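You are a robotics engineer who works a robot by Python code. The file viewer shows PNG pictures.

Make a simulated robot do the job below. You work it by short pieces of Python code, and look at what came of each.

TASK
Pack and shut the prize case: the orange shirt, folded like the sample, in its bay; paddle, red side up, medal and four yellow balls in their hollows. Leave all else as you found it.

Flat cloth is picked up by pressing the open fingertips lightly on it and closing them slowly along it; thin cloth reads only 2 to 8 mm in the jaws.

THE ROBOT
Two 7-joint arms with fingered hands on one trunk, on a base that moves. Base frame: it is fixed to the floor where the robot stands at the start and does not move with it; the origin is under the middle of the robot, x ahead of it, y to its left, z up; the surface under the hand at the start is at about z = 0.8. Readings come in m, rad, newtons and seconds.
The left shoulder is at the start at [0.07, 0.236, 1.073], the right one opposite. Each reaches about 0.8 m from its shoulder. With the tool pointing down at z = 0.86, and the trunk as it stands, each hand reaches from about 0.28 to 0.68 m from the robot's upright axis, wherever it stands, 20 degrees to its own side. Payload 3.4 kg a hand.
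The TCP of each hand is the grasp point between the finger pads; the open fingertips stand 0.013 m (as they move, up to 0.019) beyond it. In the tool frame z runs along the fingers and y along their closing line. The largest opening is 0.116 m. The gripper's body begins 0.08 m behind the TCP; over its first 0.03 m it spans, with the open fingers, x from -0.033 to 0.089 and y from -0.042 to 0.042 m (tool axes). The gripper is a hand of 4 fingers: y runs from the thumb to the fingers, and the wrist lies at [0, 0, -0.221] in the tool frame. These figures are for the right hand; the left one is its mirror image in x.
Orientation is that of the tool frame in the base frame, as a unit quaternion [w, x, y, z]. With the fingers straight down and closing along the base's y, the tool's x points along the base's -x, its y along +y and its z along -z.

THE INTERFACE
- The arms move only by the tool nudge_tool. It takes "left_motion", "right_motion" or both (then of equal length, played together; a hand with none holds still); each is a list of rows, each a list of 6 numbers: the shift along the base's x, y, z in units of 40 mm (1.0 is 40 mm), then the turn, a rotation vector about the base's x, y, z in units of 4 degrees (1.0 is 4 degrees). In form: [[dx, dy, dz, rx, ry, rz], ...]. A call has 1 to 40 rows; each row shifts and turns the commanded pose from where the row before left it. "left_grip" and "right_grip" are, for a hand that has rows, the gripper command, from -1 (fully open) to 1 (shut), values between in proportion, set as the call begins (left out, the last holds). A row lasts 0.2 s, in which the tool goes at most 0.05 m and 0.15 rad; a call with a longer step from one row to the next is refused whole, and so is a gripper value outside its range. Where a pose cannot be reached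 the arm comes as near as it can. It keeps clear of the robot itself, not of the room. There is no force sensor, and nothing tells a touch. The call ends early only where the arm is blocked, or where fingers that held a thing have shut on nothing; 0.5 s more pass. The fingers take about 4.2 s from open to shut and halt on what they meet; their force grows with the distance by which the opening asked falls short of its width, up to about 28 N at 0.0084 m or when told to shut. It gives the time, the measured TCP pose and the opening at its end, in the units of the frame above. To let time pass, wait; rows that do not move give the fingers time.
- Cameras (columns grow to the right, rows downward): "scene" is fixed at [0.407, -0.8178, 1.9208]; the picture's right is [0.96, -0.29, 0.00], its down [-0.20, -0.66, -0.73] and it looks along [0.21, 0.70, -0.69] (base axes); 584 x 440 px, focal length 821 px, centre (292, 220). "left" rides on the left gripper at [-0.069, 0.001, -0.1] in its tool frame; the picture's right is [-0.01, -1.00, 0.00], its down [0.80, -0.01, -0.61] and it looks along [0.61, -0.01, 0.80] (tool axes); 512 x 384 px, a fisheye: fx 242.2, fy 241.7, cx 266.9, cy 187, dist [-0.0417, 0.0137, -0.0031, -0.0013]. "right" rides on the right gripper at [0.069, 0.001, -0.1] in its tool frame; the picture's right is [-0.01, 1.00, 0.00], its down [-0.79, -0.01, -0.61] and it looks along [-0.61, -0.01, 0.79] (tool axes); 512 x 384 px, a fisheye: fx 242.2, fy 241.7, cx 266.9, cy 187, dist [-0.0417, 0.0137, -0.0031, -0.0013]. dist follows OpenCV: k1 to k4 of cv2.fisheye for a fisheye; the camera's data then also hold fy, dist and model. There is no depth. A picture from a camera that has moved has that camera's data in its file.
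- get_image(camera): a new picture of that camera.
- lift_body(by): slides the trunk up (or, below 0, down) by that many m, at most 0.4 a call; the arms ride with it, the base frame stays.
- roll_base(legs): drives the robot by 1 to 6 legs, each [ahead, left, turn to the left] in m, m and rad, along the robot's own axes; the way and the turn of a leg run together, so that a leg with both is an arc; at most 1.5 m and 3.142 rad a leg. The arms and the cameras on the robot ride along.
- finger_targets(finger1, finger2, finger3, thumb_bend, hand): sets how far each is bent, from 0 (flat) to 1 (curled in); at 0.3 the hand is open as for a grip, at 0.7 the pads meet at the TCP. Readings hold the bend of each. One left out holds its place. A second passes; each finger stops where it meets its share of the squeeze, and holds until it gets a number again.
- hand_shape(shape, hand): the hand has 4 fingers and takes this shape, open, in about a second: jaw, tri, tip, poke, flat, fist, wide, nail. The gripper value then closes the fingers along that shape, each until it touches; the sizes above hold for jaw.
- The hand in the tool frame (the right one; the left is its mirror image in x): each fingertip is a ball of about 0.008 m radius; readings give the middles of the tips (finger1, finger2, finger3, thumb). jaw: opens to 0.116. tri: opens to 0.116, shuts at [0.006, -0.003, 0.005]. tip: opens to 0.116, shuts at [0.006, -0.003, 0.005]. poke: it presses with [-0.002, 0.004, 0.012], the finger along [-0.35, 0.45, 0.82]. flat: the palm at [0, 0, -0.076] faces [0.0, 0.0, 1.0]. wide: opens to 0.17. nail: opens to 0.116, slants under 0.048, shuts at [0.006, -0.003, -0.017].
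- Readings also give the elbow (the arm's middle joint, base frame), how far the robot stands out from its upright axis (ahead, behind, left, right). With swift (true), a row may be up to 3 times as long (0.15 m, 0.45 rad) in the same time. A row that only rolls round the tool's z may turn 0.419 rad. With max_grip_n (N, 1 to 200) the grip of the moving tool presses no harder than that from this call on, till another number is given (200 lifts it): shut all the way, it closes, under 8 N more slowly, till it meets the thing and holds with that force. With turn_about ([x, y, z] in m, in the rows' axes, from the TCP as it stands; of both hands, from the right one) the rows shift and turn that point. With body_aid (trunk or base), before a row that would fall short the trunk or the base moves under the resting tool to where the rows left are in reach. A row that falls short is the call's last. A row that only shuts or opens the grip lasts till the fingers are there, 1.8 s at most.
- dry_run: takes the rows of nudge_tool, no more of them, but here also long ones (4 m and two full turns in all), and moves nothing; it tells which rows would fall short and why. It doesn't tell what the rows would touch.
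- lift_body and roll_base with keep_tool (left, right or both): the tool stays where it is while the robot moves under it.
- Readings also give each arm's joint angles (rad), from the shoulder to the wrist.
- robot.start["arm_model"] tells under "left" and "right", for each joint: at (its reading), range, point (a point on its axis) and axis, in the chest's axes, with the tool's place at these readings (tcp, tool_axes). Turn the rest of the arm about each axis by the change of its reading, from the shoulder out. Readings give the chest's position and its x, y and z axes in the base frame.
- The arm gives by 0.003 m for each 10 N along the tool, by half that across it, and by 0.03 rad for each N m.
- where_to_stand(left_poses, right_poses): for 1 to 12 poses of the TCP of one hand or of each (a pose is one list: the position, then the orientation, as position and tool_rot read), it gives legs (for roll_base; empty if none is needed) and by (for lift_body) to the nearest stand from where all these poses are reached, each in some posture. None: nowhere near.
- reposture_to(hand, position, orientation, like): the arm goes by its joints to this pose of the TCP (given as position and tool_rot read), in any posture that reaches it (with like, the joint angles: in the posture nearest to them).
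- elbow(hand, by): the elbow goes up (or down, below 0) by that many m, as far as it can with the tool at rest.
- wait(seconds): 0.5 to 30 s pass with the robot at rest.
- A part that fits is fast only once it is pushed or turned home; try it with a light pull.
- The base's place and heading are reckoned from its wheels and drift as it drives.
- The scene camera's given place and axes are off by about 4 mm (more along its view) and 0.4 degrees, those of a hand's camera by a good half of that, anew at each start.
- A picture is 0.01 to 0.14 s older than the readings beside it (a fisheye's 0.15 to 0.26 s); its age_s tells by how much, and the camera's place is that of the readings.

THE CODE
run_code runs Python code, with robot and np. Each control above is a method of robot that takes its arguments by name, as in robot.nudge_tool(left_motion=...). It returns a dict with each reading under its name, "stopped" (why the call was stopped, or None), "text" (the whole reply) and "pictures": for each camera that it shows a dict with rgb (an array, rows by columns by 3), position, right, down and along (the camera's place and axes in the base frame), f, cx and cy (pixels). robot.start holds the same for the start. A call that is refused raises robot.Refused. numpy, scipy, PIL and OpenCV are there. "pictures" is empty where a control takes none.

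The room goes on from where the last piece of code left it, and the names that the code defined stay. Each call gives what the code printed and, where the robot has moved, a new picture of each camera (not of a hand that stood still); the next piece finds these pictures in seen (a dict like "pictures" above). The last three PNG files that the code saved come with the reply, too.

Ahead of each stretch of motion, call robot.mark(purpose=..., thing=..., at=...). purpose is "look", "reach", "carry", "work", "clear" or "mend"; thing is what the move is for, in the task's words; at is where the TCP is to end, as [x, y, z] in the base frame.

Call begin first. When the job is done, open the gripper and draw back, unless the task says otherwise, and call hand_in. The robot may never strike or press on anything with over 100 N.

Request:
begin()

```text
The code runs in /workdir/runs/start0.
clock: 0.0
left_position: [0.3863, 0.1425, 1.2415]
left_tool_rot: [-0.001, 0.0, 1.0, -0.001]
left_grip_width: 0.1159
left_shape: jaw
left_bend: [0.3, 0.3, 0.3, 0.3]
left_fingertips: [[-0.019, 0.0663, 0.0052], [0.019, 0.0659, 0.0052], [0.0189, -0.0657, 0.004], [-0.0188, -0.0658, 0.0051]]
left_joint angles: [2.89, 0.288, -2.325, 1.196, -0.408, 1.946, -0.942]
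left_elbow: [0.156, 0.294, 1.328]
right_position: [0.5181, -0.2366, 1.1929]
right_tool_rot: [0.0, 0.0, 1.0, 0.001]
right_grip_width: 0.1159
right_shape: jaw
right_bend: [0.3, 0.3, 0.3, 0.3]
right_fingertips: [[0.0195, 0.0665, 0.0049], [-0.0193, 0.0654, 0.0049], [-0.0193, -0.0655, 0.0052], [0.0187, -0.0663, 0.0048]]
right_joint angles: [2.45, 0.298, -2.227, 0.703, -0.791, 2.009, 1.869]
right_elbow: [0.254, -0.295, 1.268]
trunk travel left (down, up): [-0.579, 0.361]
robot x, y, heading: [-0.0019, -0.0026, 0.007]
stands out: [0.56, 0.26, 0.37, 0.37]
chest position: [0.0027, -0.0002, 1.0726]
chest axes: [[1.0, 0.0, -0.0025], [0.0, 1.0, 0.0002], [0.0025, -0.0002, 1.0]]
at 0 s; pictures: scene, right, left
```

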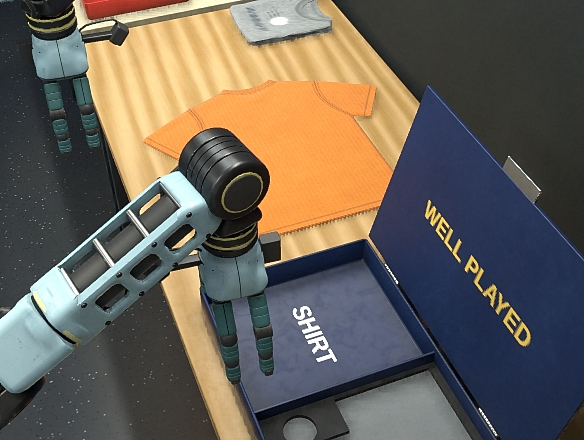

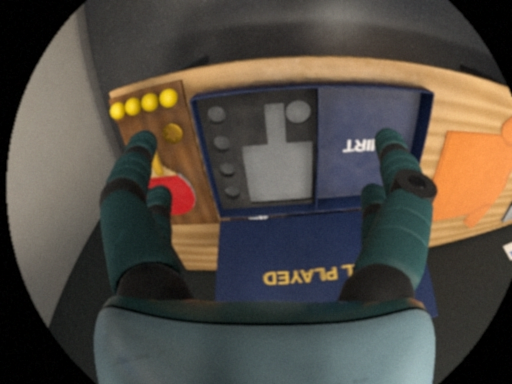

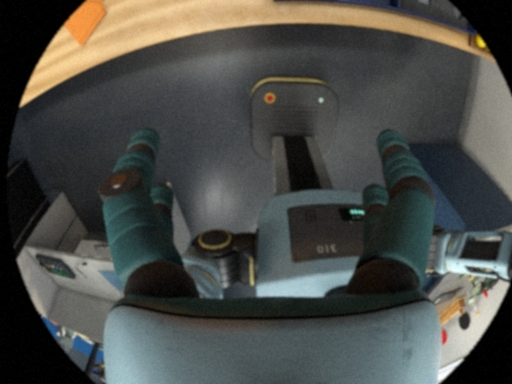

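```python
import cv2, os, json
from PIL import Image
s=robot.start
print(s.keys())
for k,v in s['pictures'].items():
    print(k,{a:(b if a!='rgb' else b.shape) for a,b in v.items()})
print(s['arm_model'])
def up(p,name,scale=3,box=None):
    im=Image.fromarray(p['rgb'] if isinstance(p,dict) else p)
    if box: im=im.crop(box)
    im=im.resize((int(im.width*scale),int(im.height*scale)),Image.BICUBIC)
    im.save(name)
up(s['pictures']['scene'],'a.png',2.5)
up(s['pictures']['right'],'b.png',3)
up(s['pictures']['left'],'c.png',2.5)
```

```text
dict_keys(['stopped', 'text', 'clock', 'left_position', 'left_tool_rot', 'left_grip_width', 'left_shape', 'left_bend', 'left_fingertips', 'left_joint angles', 'left_elbow', 'right_position', 'right_tool_rot', 'right_grip_width', 'right_shape', 'right_bend', 'right_fingertips', 'right_joint angles', 'right_elbow', 'trunk travel left (down, up)', 'robot x, y, heading', 'stands out', 'chest position', 'chest axes', 'pictures', 'arm_model'])
scene {'position': array([ 0.407 , -0.8178,  1.9208]), 'right': array([ 0.9578, -0.2875,  0.    ]), 'down': array([-0.1975, -0.658 , -0.7266]), 'along': array([ 0.2089,  0.6959, -0.687 ]), 'f': 821.1, 'cx': 292.0, 'cy': 220.0, 'age_s': 0.123, 'rgb': (440, 584, 3)}
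right {'position': array([ 0.4491, -0.2357,  1.2939]), 'right': array([ 8.9e-03,  1.0e+00, -9.0e-04]), 'down': array([ 0.7944, -0.0066,  0.6075]), 'along': array([ 0.6075, -0.0061, -0.7943]), 'f': 242.2, 'cx': 266.9, 'cy': 187.0, 'fy': 241.7, 'dist': array([-0.0417,  0.0137, -0.0031, -0.0013]), 'model': 'fisheye', 'age_s': 0.23, 'rgb': (384, 512, 3)}
left {'position': array([0.4568, 0.1437, 1.3406]), 'right': array([ 0.0102, -1.    ,  0.0031]), 'down': array([-0.7943, -0.0062,  0.6074]), 'along': array([-0.6074, -0.0087, -0.7943]), 'f': 242.2, 'cx': 266.9, 'cy': 187.0, 'fy': 241.7, 'dist': array([-0.0417,  0.0137, -0.0031, -0.0013]), 'model': 'fisheye', 'age_s': 0.182, 'rgb': (384, 512, 3)}
{'left': {'at': [2.89044, 0.28798, -2.32548, 1.19538, -0.40841, 1.94657, -0.94265], 'range': [[-1.15192, 2.96706], [-0.40143, 2.56563], [-2.56563, 2.56563], [0.03491, 2.51327], [-2.86234, 2.86234], [-2.00713, 2.00713], [-3.00197, 3.00197]], 'point': [[0.0673, 0.1694, 0.0002], [0.0673, 0.2363, 0.0002], [0.0867, 0.2596, 0.0765], [0.1523, 0.294, 0.2553], [0.2241, 0.256, 0.3157], [0.3792, 0.1434, 0.3922], [0.3794, 0.1433, 0.3372]], 'axis': [[0.0, -1.0, 0.0002], [-0.9693, 0.0001, 0.246], [-0.2359, -0.2842, -0.9293], [0.6582, 0.6568, -0.368], [-0.7516, 0.5456, -0.3707], [0.5872, 0.8095, 0.0009], [-0.0038, 0.0016, 1.0]], 'slides': [False, False, False, False, False, False, False], 'tcp': [0.38, 0.143, 0.1708], 'tool_axes': [[-1.0, -0.0005, -0.0038], [-0.0005, 1.0, -0.0016], [0.0038, -0.0016, -1.0]]}, 'right': {'at': [2.45079, 0.29897, -2.22756, 0.70354, -0.79098, 2.00835, 1.8689], 'range': [[-1.15192, 2.96706], [-0.40143, 2.56563], [-2.56563, 2.56563], [0.03491, 2.51327], [-2.86234, 2.86234], [-2.00713, 2.00713], [-3.00197, 3.00197]], 'point': [[0.0673, -0.169, 0.0003], [0.0673, -0.2359, 0.0003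], [0.1171, -0.26, 0.0609], [0.2511, -0.2947, 0.1962], [0.3327, -0.2909, 0.2561], [0.511, -0.2362, 0.3445], [0.5112, -0.2362, 0.2895]], 'axis': [[0.0, -1.0, 0.0002], [0.7724, -0.0001, -0.6352], [0.607, -0.2943, 0.7382], [-0.4975, 0.5836, 0.6418], [0.8638, 0.2652, 0.4284], [-0.293, 0.9561, -0.0011], [0.0053, 0.0005, -1.0]], 'slides': [False, False, False, False, False, False, False], 'tcp': [0.5121, -0.2361, 0.1231], 'tool_axes': [[-1.0, 0.0008, -0.0053], [0.0008, 1.0, 0.0005], [0.0053, 0.0005, -1.0]]}}
at 0 s; pictures: a.png, b.png, c.png
```

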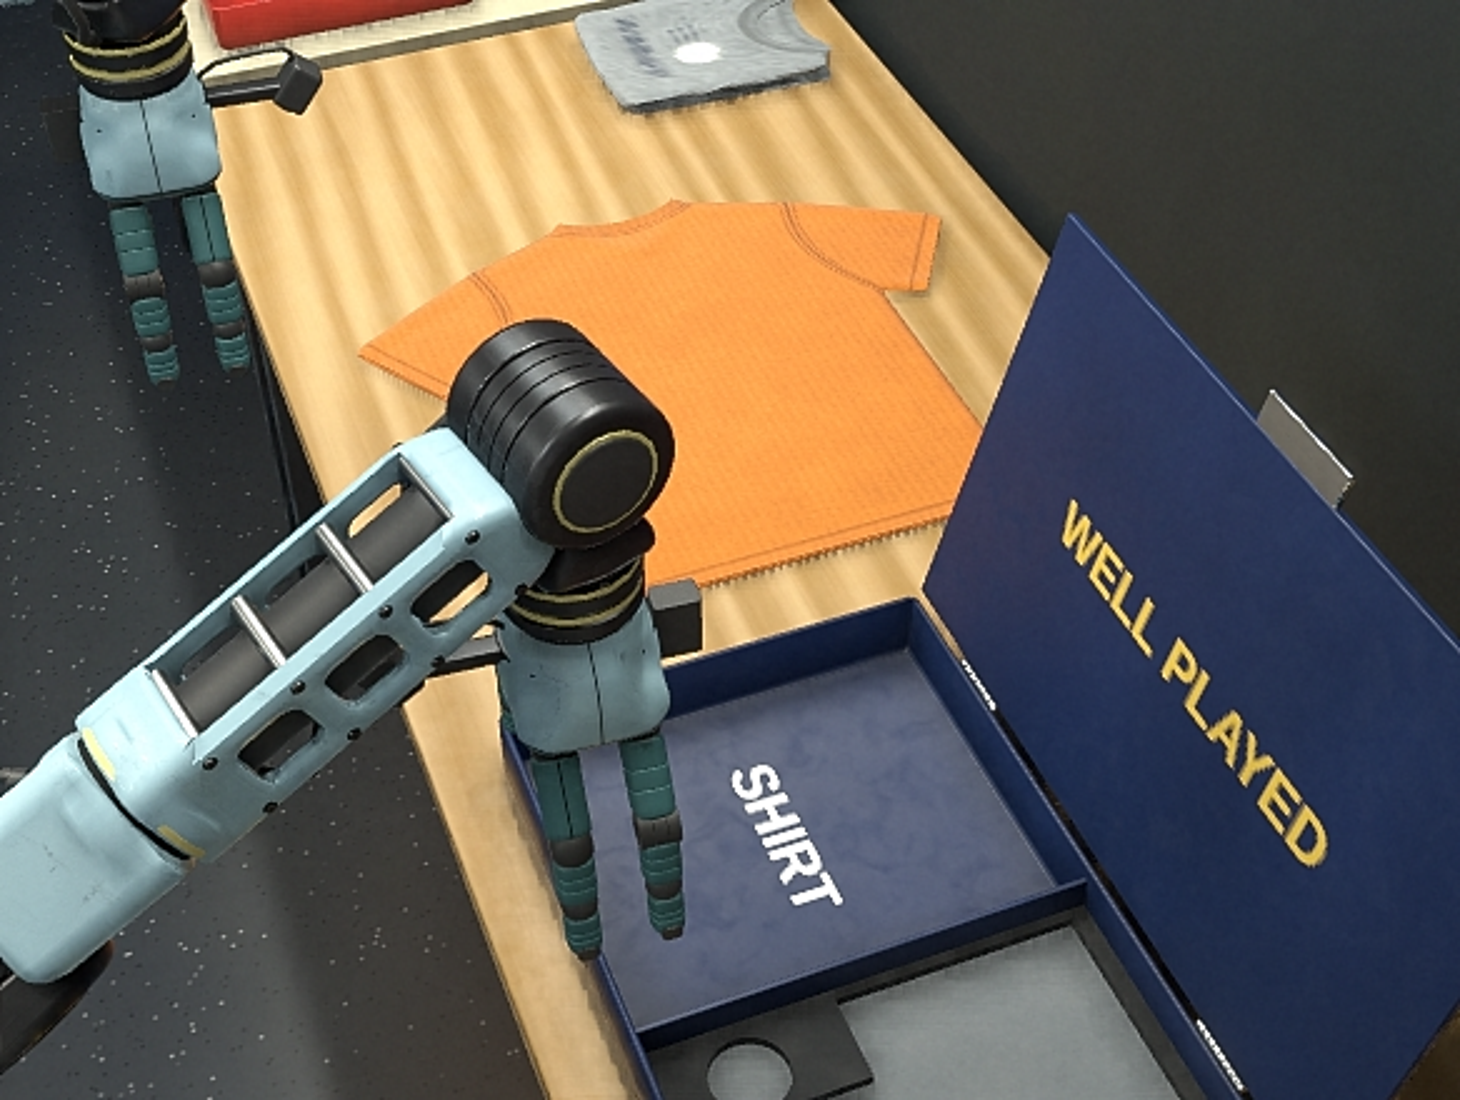

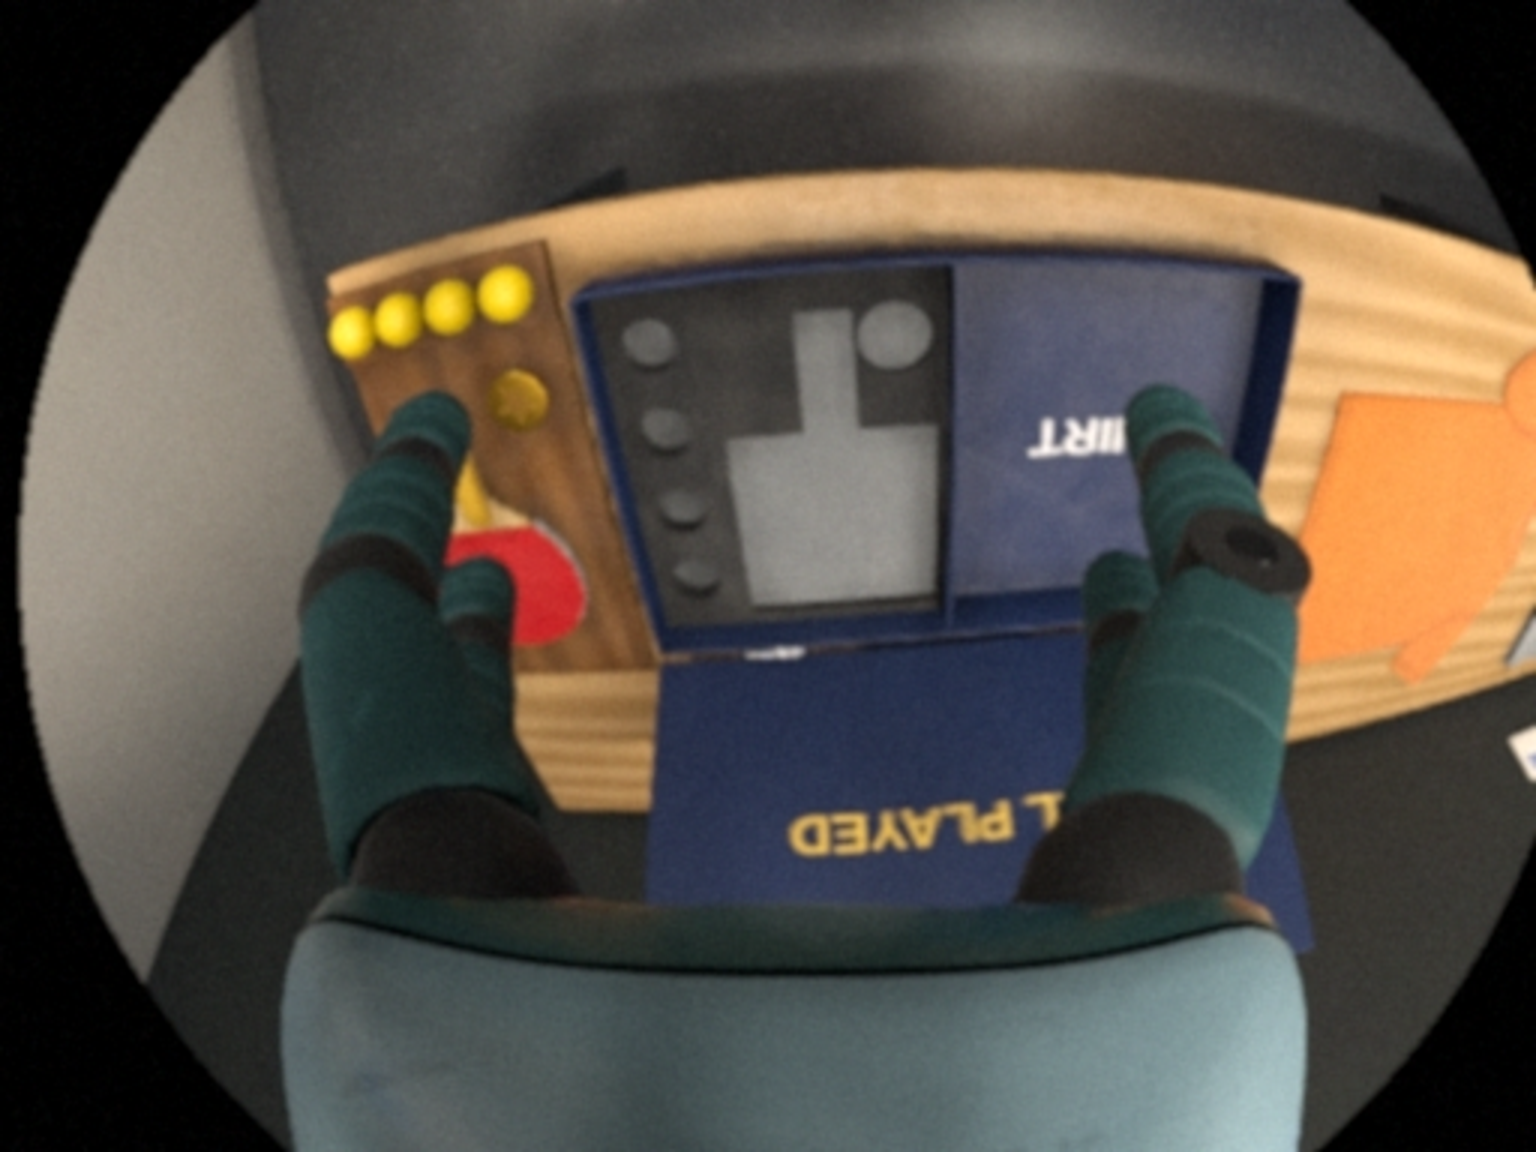

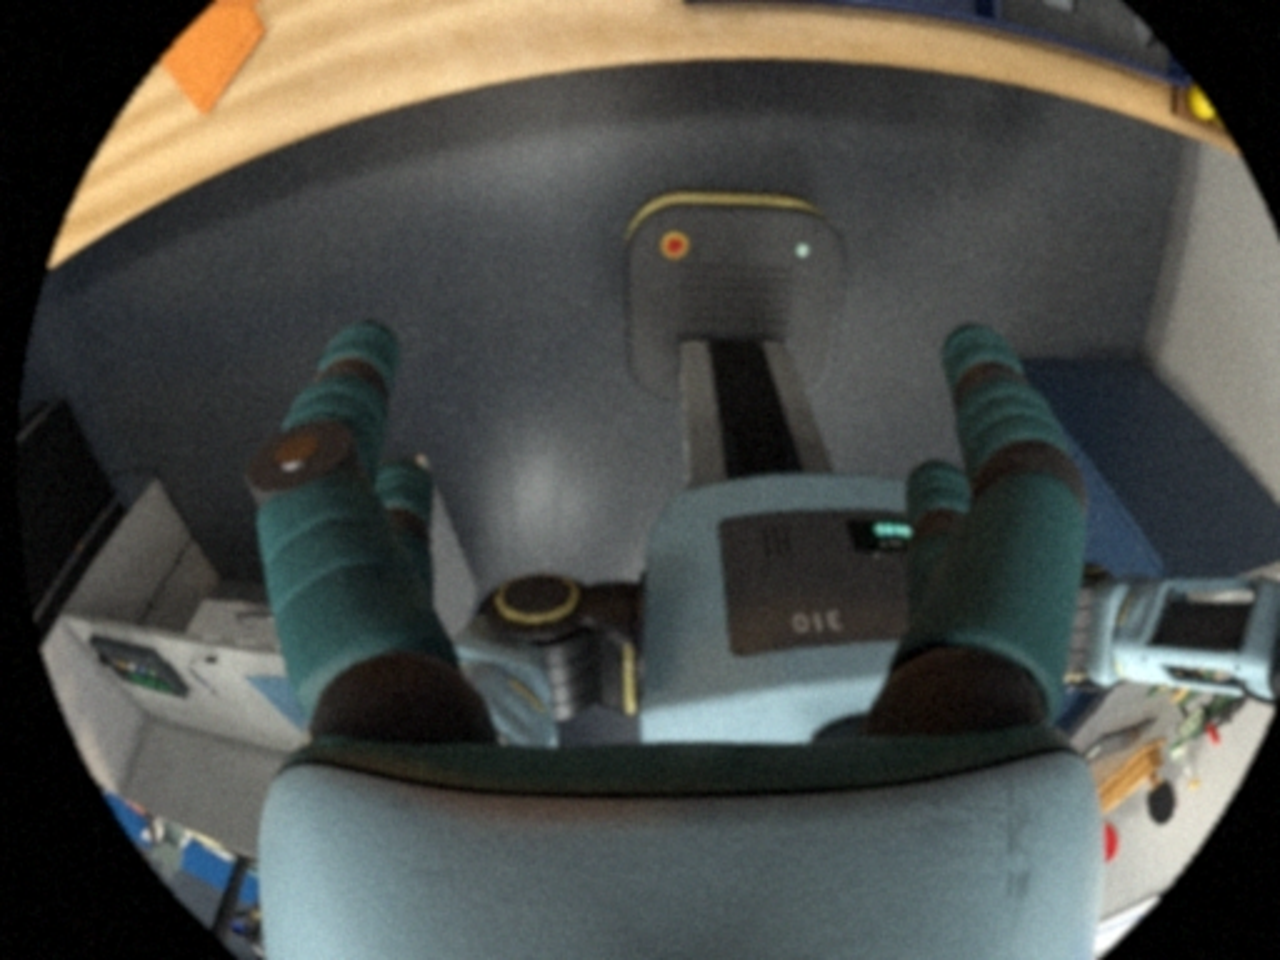

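```python
from scipy.spatial.transform import Rotation as Rot
from PIL import ImageDraw
def axes(p):
    return np.stack([np.array(p['right']),np.array(p['down']),np.array(p['along'])],1)
def ray(p,u,v):
    if p.get('model')=='fisheye':
        x=(u-p['cx'])/p['f']; y=(v-p['cy'])/p['fy']
        rd=np.hypot(x,y); th=rd; k=p['dist']
        for _ in range(20):
            f=th*(1+k[0]*th**2+k[1]*th**4+k[2]*th**6+k[3]*th**8)-rd
            df=1+3*k[0]*th**2+5*k[1]*th**4+7*k[2]*th**6+9*k[3]*th**8
            th-=f/df
        d=np.array([np.sin(th)*x/max(rd,1e-9),np.sin(th)*y/max(rd,1e-9),np.cos(th)])
    else:
        d=np.array([(u-p['cx'])/p['f'],(v-p['cy'])/p['f'],1.0])
    d=axes(p)@d
    return np.array(p['position']),d/np.linalg.norm(d)
def bp(p,u,v,z):
    o,d=ray(p,u,v); return o+d*(z-o[2])/d[2]
def proj(p,P):
    P=np.asarray(P,float); c=(P-np.array(p['position']))@axes(p)
    if p.get('model')=='fisheye':
        r=np.hypot(c[...,0],c[...,1]); th=np.arctan2(r,c[...,2]); k=p['dist']
        rd=th*(1+k[0]*th**2+k[1]*th**4+k[2]*th**6+k[3]*th**8)
        rd=np.where(th>1.45,10,rd)
        return np.stack([p['cx']+p['f']*rd*c[...,0]/np.maximum(r,1e-9),p['cy']+p['fy']*rd*c[...,1]/np.maximum(r,1e-9)],-1)
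    return np.stack([p['cx']+p['f']*c[...,0]/c[...,2],p['cy']+p['f']*c[...,1]/c[...,2]],-1)
def tri(obs):
    A=np.zeros((3,3));b=np.zeros(3)
    R=[ray(*o) for o in obs]
    for o,d in R:
        M=np.eye(3)-np.outer(d,d);A+=M;b+=M@o
    X=np.linalg.solve(A,b)
    return X,[float(np.linalg.norm(np.cross(X-o,d))) for o,d in R]
def ortho(p,z,x0,x1,y0,y1,res=0.001,name=None,grid=0.05):
    # picture: up=+x, left=+y
    xs=np.arange(x1,x0,-res); ys=np.arange(y1,y0,-res)
    X,Y=np.meshgrid(xs,ys,indexing='ij')
    uv=proj(p,np.stack([X,Y,np.full_like(X,z)],-1)).astype(np.float32)
    im=cv2.remap(p['rgb'],uv[...,0]-0.5,uv[...,1]-0.5,cv2.INTER_CUBIC)
    raw=im.copy()
    if name:
        I=Image.fromarray(im);D=ImageDraw.Draw(I,'RGBA')
        if grid:
            for x in np.arange(np.ceil(x0/grid)*grid,x1,grid):
                r=(x1-x)/res;D.line([(0,r),(I.width,r)],fill=(0,255,255,70));D.text((2,r-11),'%.2f'%x,fill=(255,255,255,255))
            for y in np.arange(np.ceil(y0/grid)*grid,y1,grid):
                c=(y1-y)/res;D.line([(c,0),(c,I.height)],fill=(0,255,255,70));D.text((c+2,2),'%.2f'%y,fill=(255,255,255,255))
        I.save(name)
    return raw
S0=s['pictures']['scene'];R0=s['pictures']['right'];L0=s['pictures']['left']
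ortho(S0,0.8,0.4,1.3,-0.4,1.3,0.0012,'a.png');
ortho(R0,0.8,0.4,1.3,-0.9,0.9,0.0012,'b.png');
print(tri([(S0,358/2.5,353/2.5),(L0,207/2.5,114/2.5)]))
print(tri([(S0,920/2.5,597/2.5),(R0,1100/3,628/3)]))
print(tri([(S0,1085/2.5,881/2.5),(R0,950/3,622/3)]))
print(tri([(S0,750/2.5,1070/2.5),(R0,895/3,334/3)]))
print(tri([(S0,1070/2.5,215/2.5),(R0,1312/3,948/3)]))
```

```text
(array([0.49817926, 0.55443933, 0.87649444]), [0.0006517212789670534, 0.0006517212789671561])
(array([ 0.75612693, -0.02738327,  1.01407525]), [0.04204294655795592, 0.04204294655795566])
(array([ 0.8546094 , -0.11112118,  0.85777006]), [0.007092955520976384, 0.007092955520976213])
(array([ 0.60832562, -0.17573489,  0.85430011]), [0.004829065292587127, 0.004829065292587122])
(array([0.93497048, 0.16986496, 1.16957814]), [0.007306551285594114, 0.007306551285594135])
at 0 s; pictures: a.png, b.png
```

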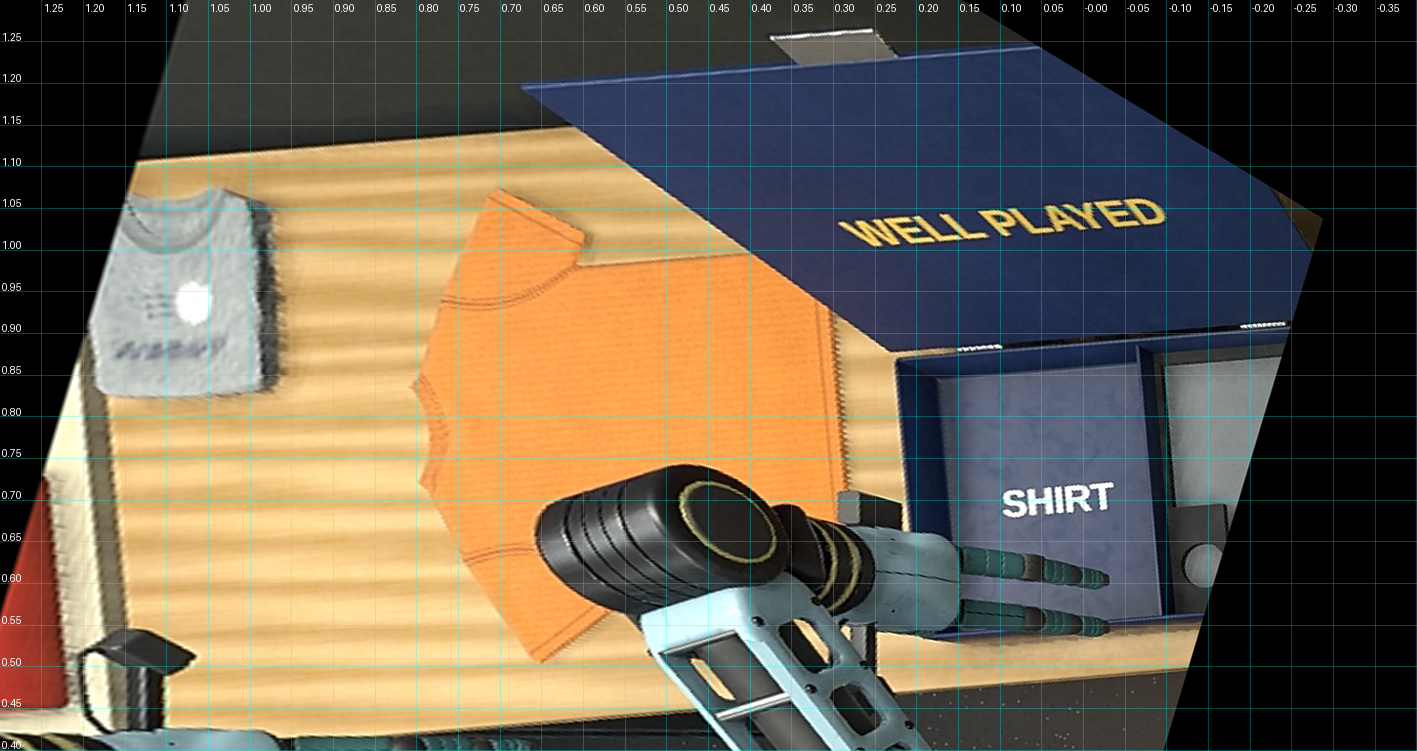

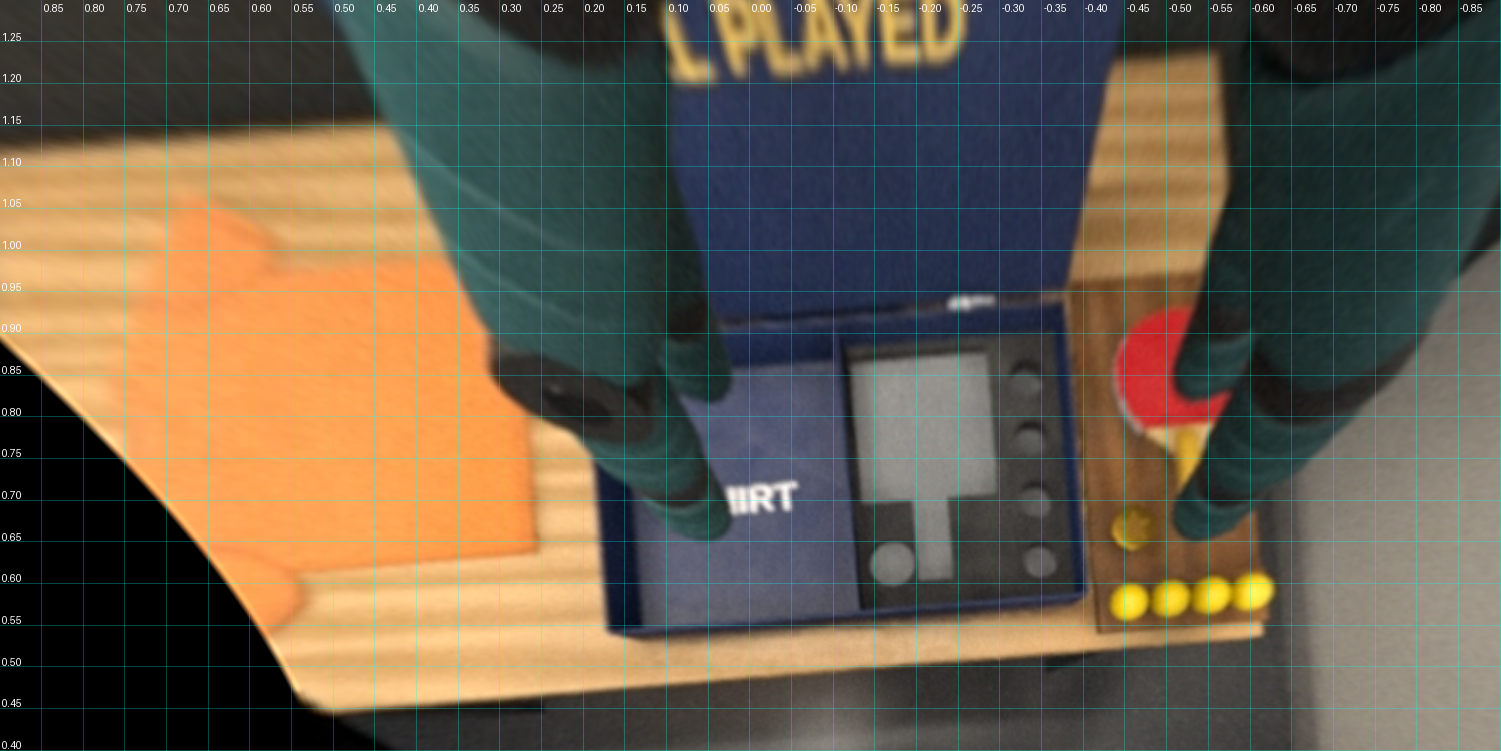

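```python
for z,n in [(0.83,'a.png'),(0.845,'b.png')]:
    A=ortho(S0,z,0.4,1.2,-0.3,0.9,0.001);B=ortho(R0,z,0.4,1.2,-0.3,0.9,0.001)
    Image.fromarray((A*0.5+B*0.5).astype(np.uint8)).save(n)
ortho(L0,0.83,0.3,0.8,-0.6,0.9,0.001,'c.png');
```

```text
at 0 s; pictures: a.png, b.png, c.png
```

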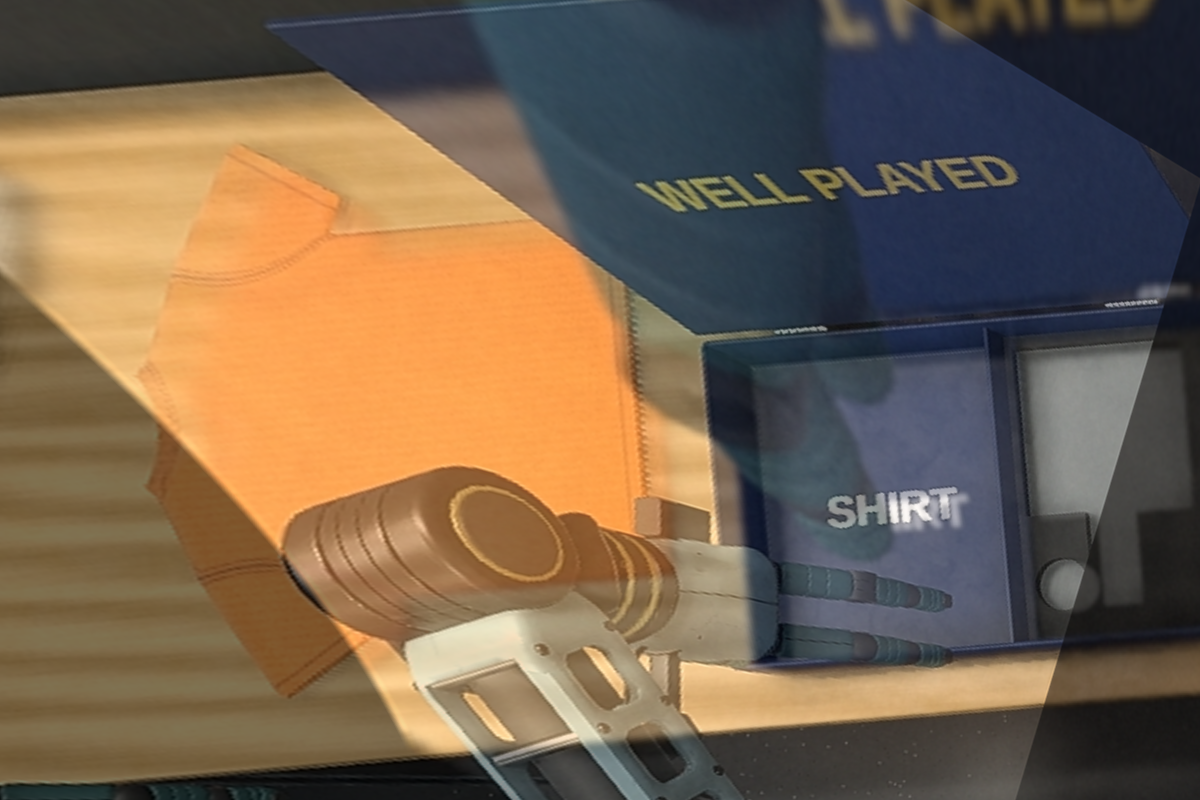

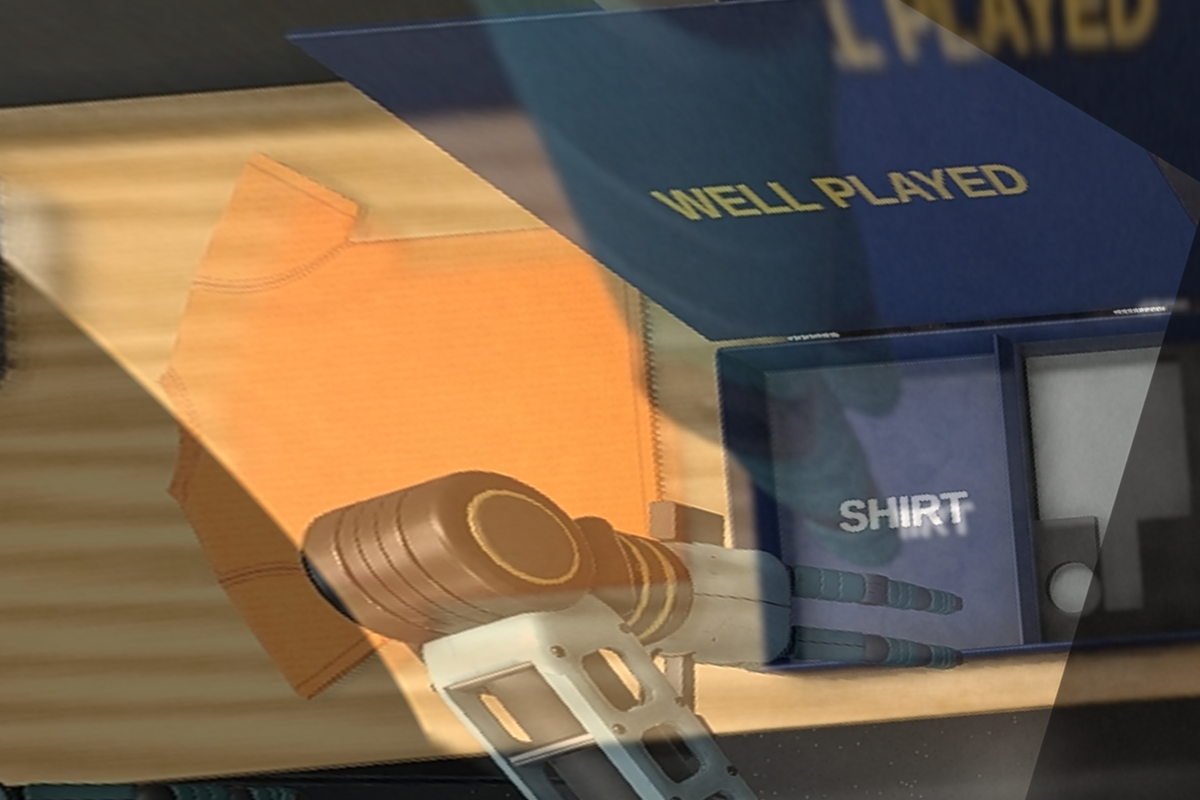

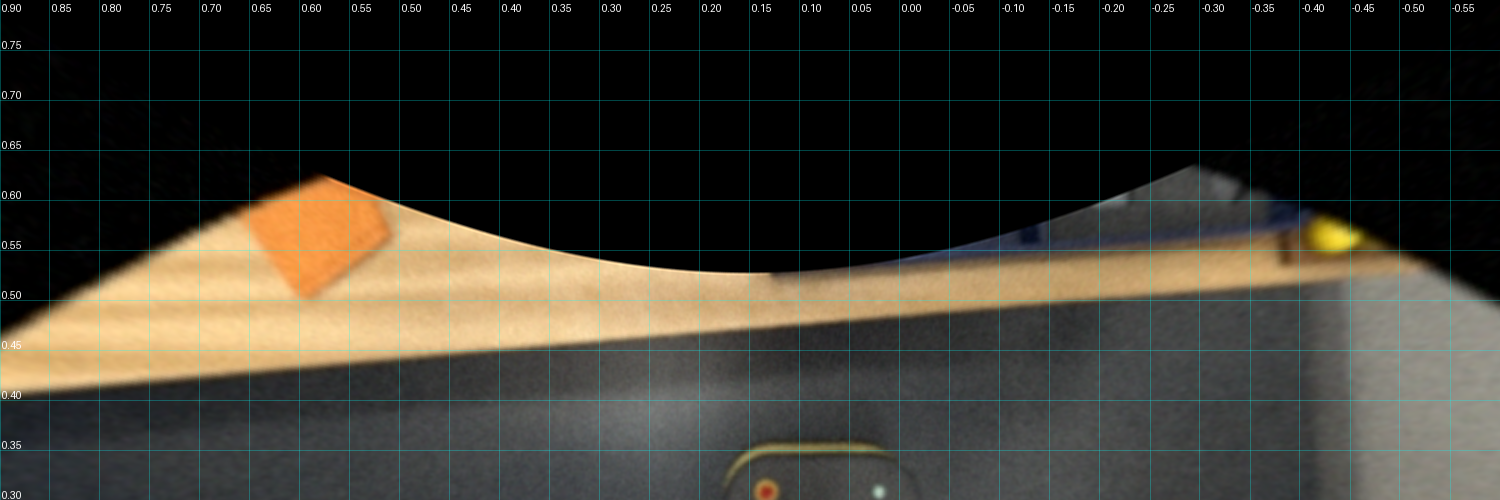

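```python
np.set_printoptions(precision=4,suppress=True)
print('ball',tri([(L0,1206/2.5,101/2.5),(R0,505/3,293/3)]))
print('tray corner',tri([(L0,1175/2.5,113/2.5),(R0,545/3,241/3)]))
print('paddle hollow corner',tri([(L0,1070/2.5,9/2.5),(R0,794/3,313/3)]))
print('divider',tri([(L0,992/2.5,15/2.5),(R0,952/3,262/3)]))
def by(p,u,v,y):
    o,d=ray(p,u,v); return o+d*(y-o[1])/d[1]
for n,(u,v) in dict(basefront=(735,197),col=(735,342),chestbot=(790,476),screen_top=(830,513),screen_bot=(830,648),ctop=(815,700)).items():
    print(n,by(L0,u/2.5,v/2.5,-0.002))
print('legs',bp(R0,622/3,175/3,0),bp(R0,1385/3,200/3,0),bp(S0,296/2.5,540/2.5,0))
for z in (0.8,0.81,0.82):
    print(z,'sleeve tip',bp(S0,358/2.5,353/2.5,z),bp(L0,207/2.5,114/2.5,z))
up(L0,'a.png',6,(330,0,512,80))
up(R0,'b.png',8,(430,100,512,290))
up(S0,'c.png',8,(215,0,350,60))
```

```text
ball (array([ 0.571 , -0.4416,  0.8291]), [0.0014634843588479955, 0.001463484358847824])
tray corner (array([ 0.5413, -0.4164,  0.802 ]), [0.0006606821559669934, 0.0006606821559670675])
paddle hollow corner (array([ 0.6047, -0.2421,  0.8056]), [0.00036455474338112056, 0.000364554743381335])
divider (array([ 0.5605, -0.1381,  0.8279]), [0.0009257107508126595, 0.0009257107508123633])
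basefront [ 0.2062 -0.002   0.0946]
col [-0.0674 -0.002   0.2355]
chestbot [ 0.0384 -0.002   0.8079]
screen_top [ 0.1175 -0.002   0.9605]
screen_bot [ 0.0363 -0.002   1.0462]
ctop [-0.0372 -0.002   1.0559]
legs [ 0.5796 -0.5523  0.    ] [0.4495 1.0458 0.    ] [0.4277 1.3178 0.    ]
0.8 sleeve tip [0.5056 0.655  0.8   ] [0.5042 0.6221 0.8   ]
0.81 sleeve tip [0.5047 0.6419 0.81  ] [0.5034 0.6132 0.81  ]
0.82 sleeve tip [0.5038 0.6288 0.82  ] [0.5025 0.6044 0.82  ]
at 0 s; pictures: a.png, b.png, c.png
```

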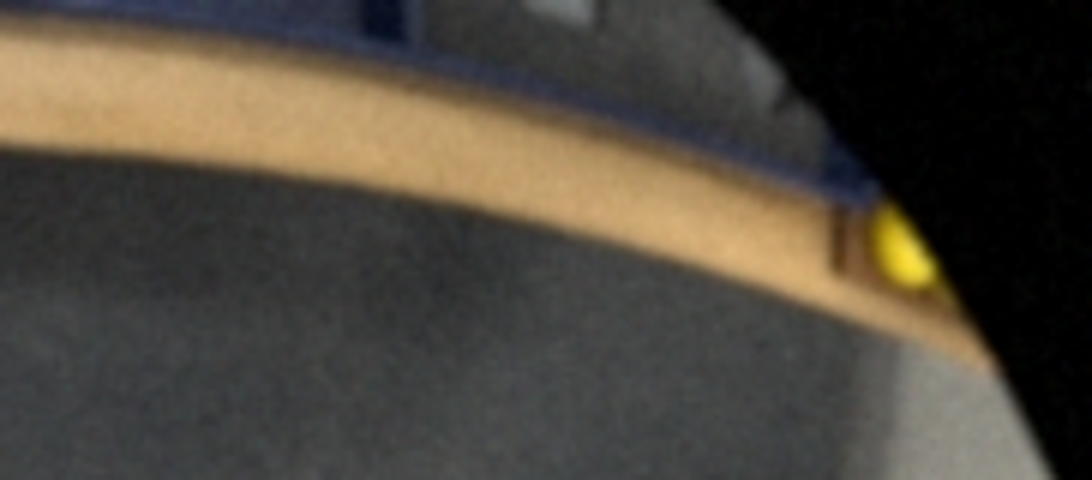

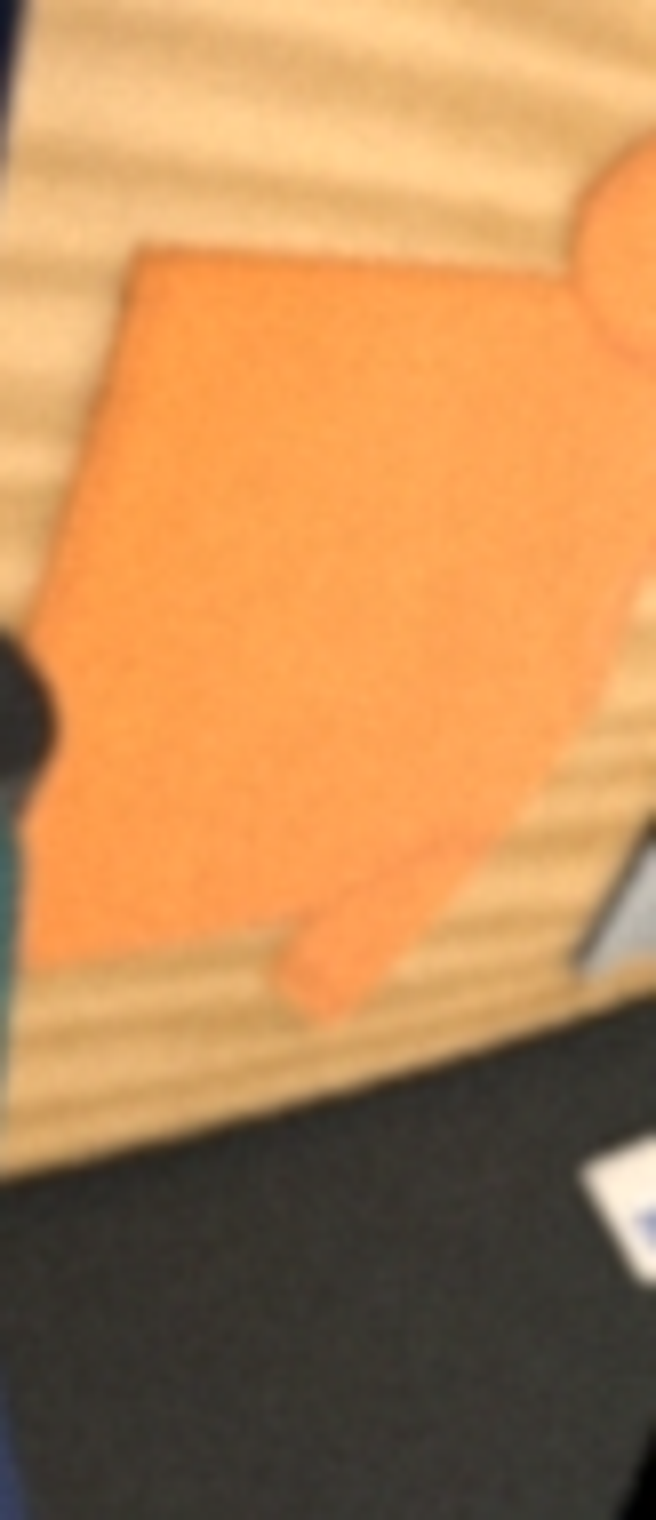

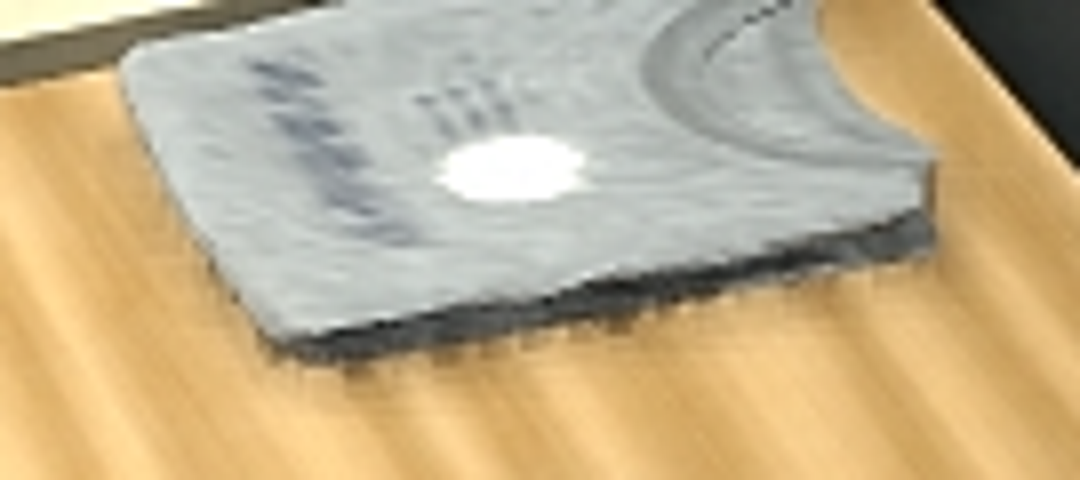

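```python
from scipy.optimize import least_squares
AM=robot.start['arm_model']
def fk(side,q,allpts=False):
    m=AM[side];R=np.eye(3);t=np.zeros(3);pts=[]
    for i in range(7):
        p=np.array(m['point'][i]);a=np.array(m['axis'][i]);a=a/np.linalg.norm(a)
        pts.append(R@p+t)
        Ri=Rot.from_rotvec(a*(q[i]-m['at'][i])).as_matrix()
        t=R@(p-Ri@p)+t;R=R@Ri
    P=R@np.array(m['tcp'])+t;A=R@np.array(m['tool_axes']).T
    return (P,A,pts) if allpts else (P,A)
def ik(side,P,A,q0=None,w=0.002):
    m=AM[side];lo,hi=np.array(m['range']).T
    q0=np.clip(np.array(m['at'] if q0 is None else q0),lo+1e-3,hi-1e-3)
    def f(q):
        p,a=fk(side,q);return np.r_[p-P,0.2*Rot.from_matrix(a@A.T).as_rotvec(),w*(q-q0)]
    r=least_squares(f,q0,bounds=(lo,hi));e=f(r.x)
    return r.x,np.linalg.norm(e[:3]),np.degrees(np.linalg.norm(e[3:6])/0.2)
# table edge from both cameras
def edgepts(p,z,ys,x0,x1):
    out=[]
    for y in ys:
        xs=np.arange(x0,x1,0.0005)
        uv=proj(p,np.stack([xs,np.full_like(xs,y),np.full_like(xs,z)],-1)).astype(np.float32)
        v=cv2.remap(p['rgb'],uv[None,:,0]-0.5,uv[None,:,1]-0.5,cv2.INTER_LINEAR)[0].astype(float)
        i=np.argmax(v[:,0]>140); out.append((xs[i],y))
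    return np.array(out)
for nm,p,ys in [('L',L0,np.arange(-0.3,0.8,0.05)),('R',R0,np.arange(-0.5,0.4,0.05)),('S',S0,np.r_[-0.1,-0.05,0,0.05,0.1,0.55,0.6])]:
    e=edgepts(p,0.8,ys,0.41,0.56);c=np.polyfit(e[:,1],e[:,0],1);print(nm,c,np.degrees(np.arctan(-c[0])),np.std(e[:,0]-np.polyval(c,e[:,1])))
TH=np.radians(4.8)
def uvz(P): 
    P=np.asarray(P,float);c,s_=np.cos(TH),np.sin(TH);return np.stack([c*P[...,0]+s_*P[...,1],-s_*P[...,0]+c*P[...,1],P[...,2]],-1)
def xyz(U):
    U=np.asarray(U,float);c,s_=np.cos(TH),np.sin(TH);return np.stack([c*U[...,0]-s_*U[...,1],s_*U[...,0]+c*U[...,1],U[...,2]],-1)
for n,(a,b) in dict(ns_tip=(358,353),n_sh=(473,273),n_col=(557,225),f_col=(674,200),f_sh=(786,203),fs_tip=(941,215),fs_low=(927,289),f_pit=(882,290),hem1=(700,585),hem2=(945,520)).items():
    print(n,uvz(bp(S0,a/2.5,b/2.5,0.803)))
print('R hem near',uvz(bp(R0,430+137/8,100+243/8,0.803)),'pit',uvz(bp(R0,430+570/8,100+272/8,0.803)),'fs tip',uvz(bp(R0,430+330/8,100+1028/8,0.803)))
print('L ns tip',uvz(bp(L0,207/2.5,114/2.5,0.803)),'low',uvz(bp(L0,266/2.5,30/2.5,0.803)))
for n,(a,b) in dict(a=(120,55),b=(285,345),c=(935,155),d=(925,205)).items(): print('sample',n,uvz(bp(S0,215+a/8,b/8,0.82)))
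```

```text
L [-0.0866  0.4865] 4.947905596315708 0.0005145089603233974
R [-0.0823  0.4872] 4.70432839886673 0.0004498403951947283
S [-0.0857  0.4886] 4.895949370390482 0.0005930591856701395
ns_tip [0.558  0.6065 0.803 ]
n_sh [0.6862 0.6848 0.803 ]
n_col [0.7825 0.7303 0.803 ]
f_col [0.9008 0.729  0.803 ]
f_sh [0.9996 0.6846 0.803 ]
fs_tip [1.1299 0.6113 0.803 ]
fs_low [1.066  0.5084 0.803 ]
f_pit [1.027  0.5221 0.803 ]
hem1 [0.7343 0.2225 0.803 ]
hem2 [0.9445 0.2201 0.803 ]
R hem near [0.6537 0.1969 0.803 ] pit [0.652  0.4877 0.803 ] fs tip [1.1161 0.5733 0.803 ]
L ns tip [0.554  0.5751 0.803 ] low [0.6142 0.4784 0.803 ]
sample a [0.9148 1.0716 0.82  ]
sample b [0.9052 0.8778 0.82  ]
sample c [1.1433 0.9106 0.82  ]
sample d [1.1276 0.8825 0.82  ]
at 0 s; pictures: none, as the robot has not moved
```

```python
TH=np.radians(4.85)
last=robot.start
def show(r,keys=('stopped','clock','left_position','left_tool_rot','left_grip_width','right_position','right_tool_rot','right_grip_width','robot x, y, heading','chest position')):
    for k in keys:
        if k in r: print(k,r[k],end=' | ')
    print()
def leg_to(u,v,head=None,r=None):
    r=r or last
    x,y,h=r['robot x, y, heading'];head=TH if head is None else head
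    T=xyz([u,v,0])[:2]-np.array([x,y]);dth=head-h
    a=h+dth/2;c,s_=np.cos(a),np.sin(a);k=1/np.sinc(dth/2/np.pi)
    return [float(k*(c*T[0]+s_*T[1])),float(k*(-s_*T[0]+c*T[1])),float(dth)]
lg=leg_to(0.275,0.39);print(lg)
robot.mark(purpose='reach',thing='orange shirt',at=xyz([0.66,0.53,1.24]).tolist())
last=robot.roll_base(legs=[lg]);print(last['text'])
```

```text
[0.2617379772302776, 0.4029915588173445, 0.07764846872172497]
clock: 3.3
left_position: [0.6085, 0.5905, 1.2411]
left_tool_rot: [-0.002, -0.044, 0.999, -0.001]
left_grip_width: 0.1159
left_shape: jaw
left_bend: [0.3, 0.3, 0.3, 0.3]
left_fingertips: [[-0.019, 0.0663, 0.0052], [0.019, 0.0659, 0.0052], [0.0189, -0.0657, 0.004], [-0.0188, -0.0658, 0.0051]]
left_joint angles: [2.889, 0.288, -2.325, 1.194, -0.408, 1.948, -0.942]
left_elbow: [0.365, 0.72, 1.327]
right_position: [0.773, 0.2246, 1.1928]
right_tool_rot: [-0.001, -0.044, 0.999, 0.0]
right_grip_width: 0.1159
right_shape: jaw
right_bend: [0.3, 0.3, 0.3, 0.3]
right_fingertips: [[0.0195, 0.0665, 0.0049], [-0.0193, 0.0654, 0.0049], [-0.0193, -0.0655, 0.0052], [0.0187, -0.0663, 0.0048]]
right_joint angles: [2.45, 0.298, -2.227, 0.702, -0.791, 2.011, 1.869]
right_elbow: [0.515, 0.143, 1.268]
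trunk travel left (down, up): [-0.579, 0.361]
robot x, y, heading: [0.2339, 0.4095, 0.092]
stands out: [0.56, 0.26, 0.37, 0.37]
chest position: [0.2387, 0.4143, 1.0726]
chest axes: [[0.9961, 0.0882, -0.0029], [-0.0882, 0.9961, -0.0004], [0.0028, 0.0006, 1.0]]
at 3 s; pictures: scene, right, left
```

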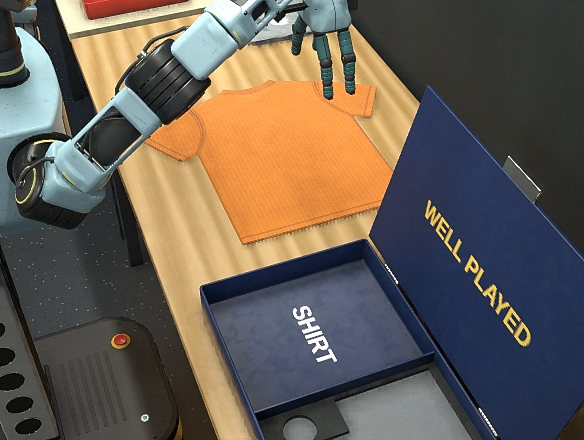

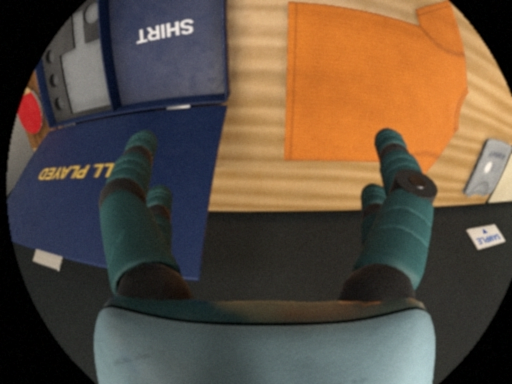

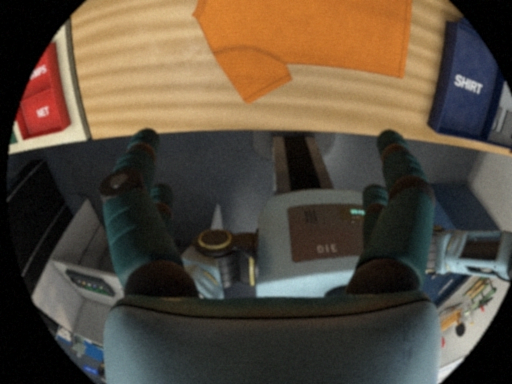

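```python
S1,R1,L1=seen['scene'],seen['right'],seen['left']
def orthoT(p,z,u0,u1,v0,v1,res=0.001,name=None,grid=0.05,marks=()):
    us=np.arange(u1,u0,-res)-res/2; vs=np.arange(v1,v0,-res)-res/2
    U,V=np.meshgrid(us,vs,indexing='ij')
    uv=proj(p,xyz(np.stack([U,V,np.full_like(U,z)],-1))).astype(np.float32)
    im=cv2.remap(p['rgb'],uv[...,0]-0.5,uv[...,1]-0.5,cv2.INTER_CUBIC)
    if name:
        I=Image.fromarray(im);D=ImageDraw.Draw(I,'RGBA')
        if grid:
            for x in np.arange(np.ceil(u0/grid)*grid,u1,grid):
                r=(u1-x)/res;D.line([(0,r),(I.width,r)],fill=(0,255,255,60));D.text((2,r-11),'%.2f'%x,fill=(255,255,255,255))
            for y in np.arange(np.ceil(v0/grid)*grid,v1,grid):
                c=(v1-y)/res;D.line([(c,0),(c,I.height)],fill=(0,255,255,60));D.text((c+2,2),'%.2f'%y,fill=(255,255,255,255))
        for m in marks:
            r=(u1-m[0])/res;c=(v1-m[1])/res;D.ellipse([c-4,r-4,c+4,r+4],outline=(255,0,255,255),width=2)
        I.save(name)
    return im
orthoT(R1,0.803,0.45,1.25,-0.3,1.15,0.001,'a.png');
orthoT(L1,0.803,0.45,0.85,-0.3,1.15,0.001,'b.png');
orthoT(S1,0.803,0.45,1.25,-0.3,1.15,0.001,'c.png');
```

```text
at 3 s; pictures: a.png, b.png, c.png
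```

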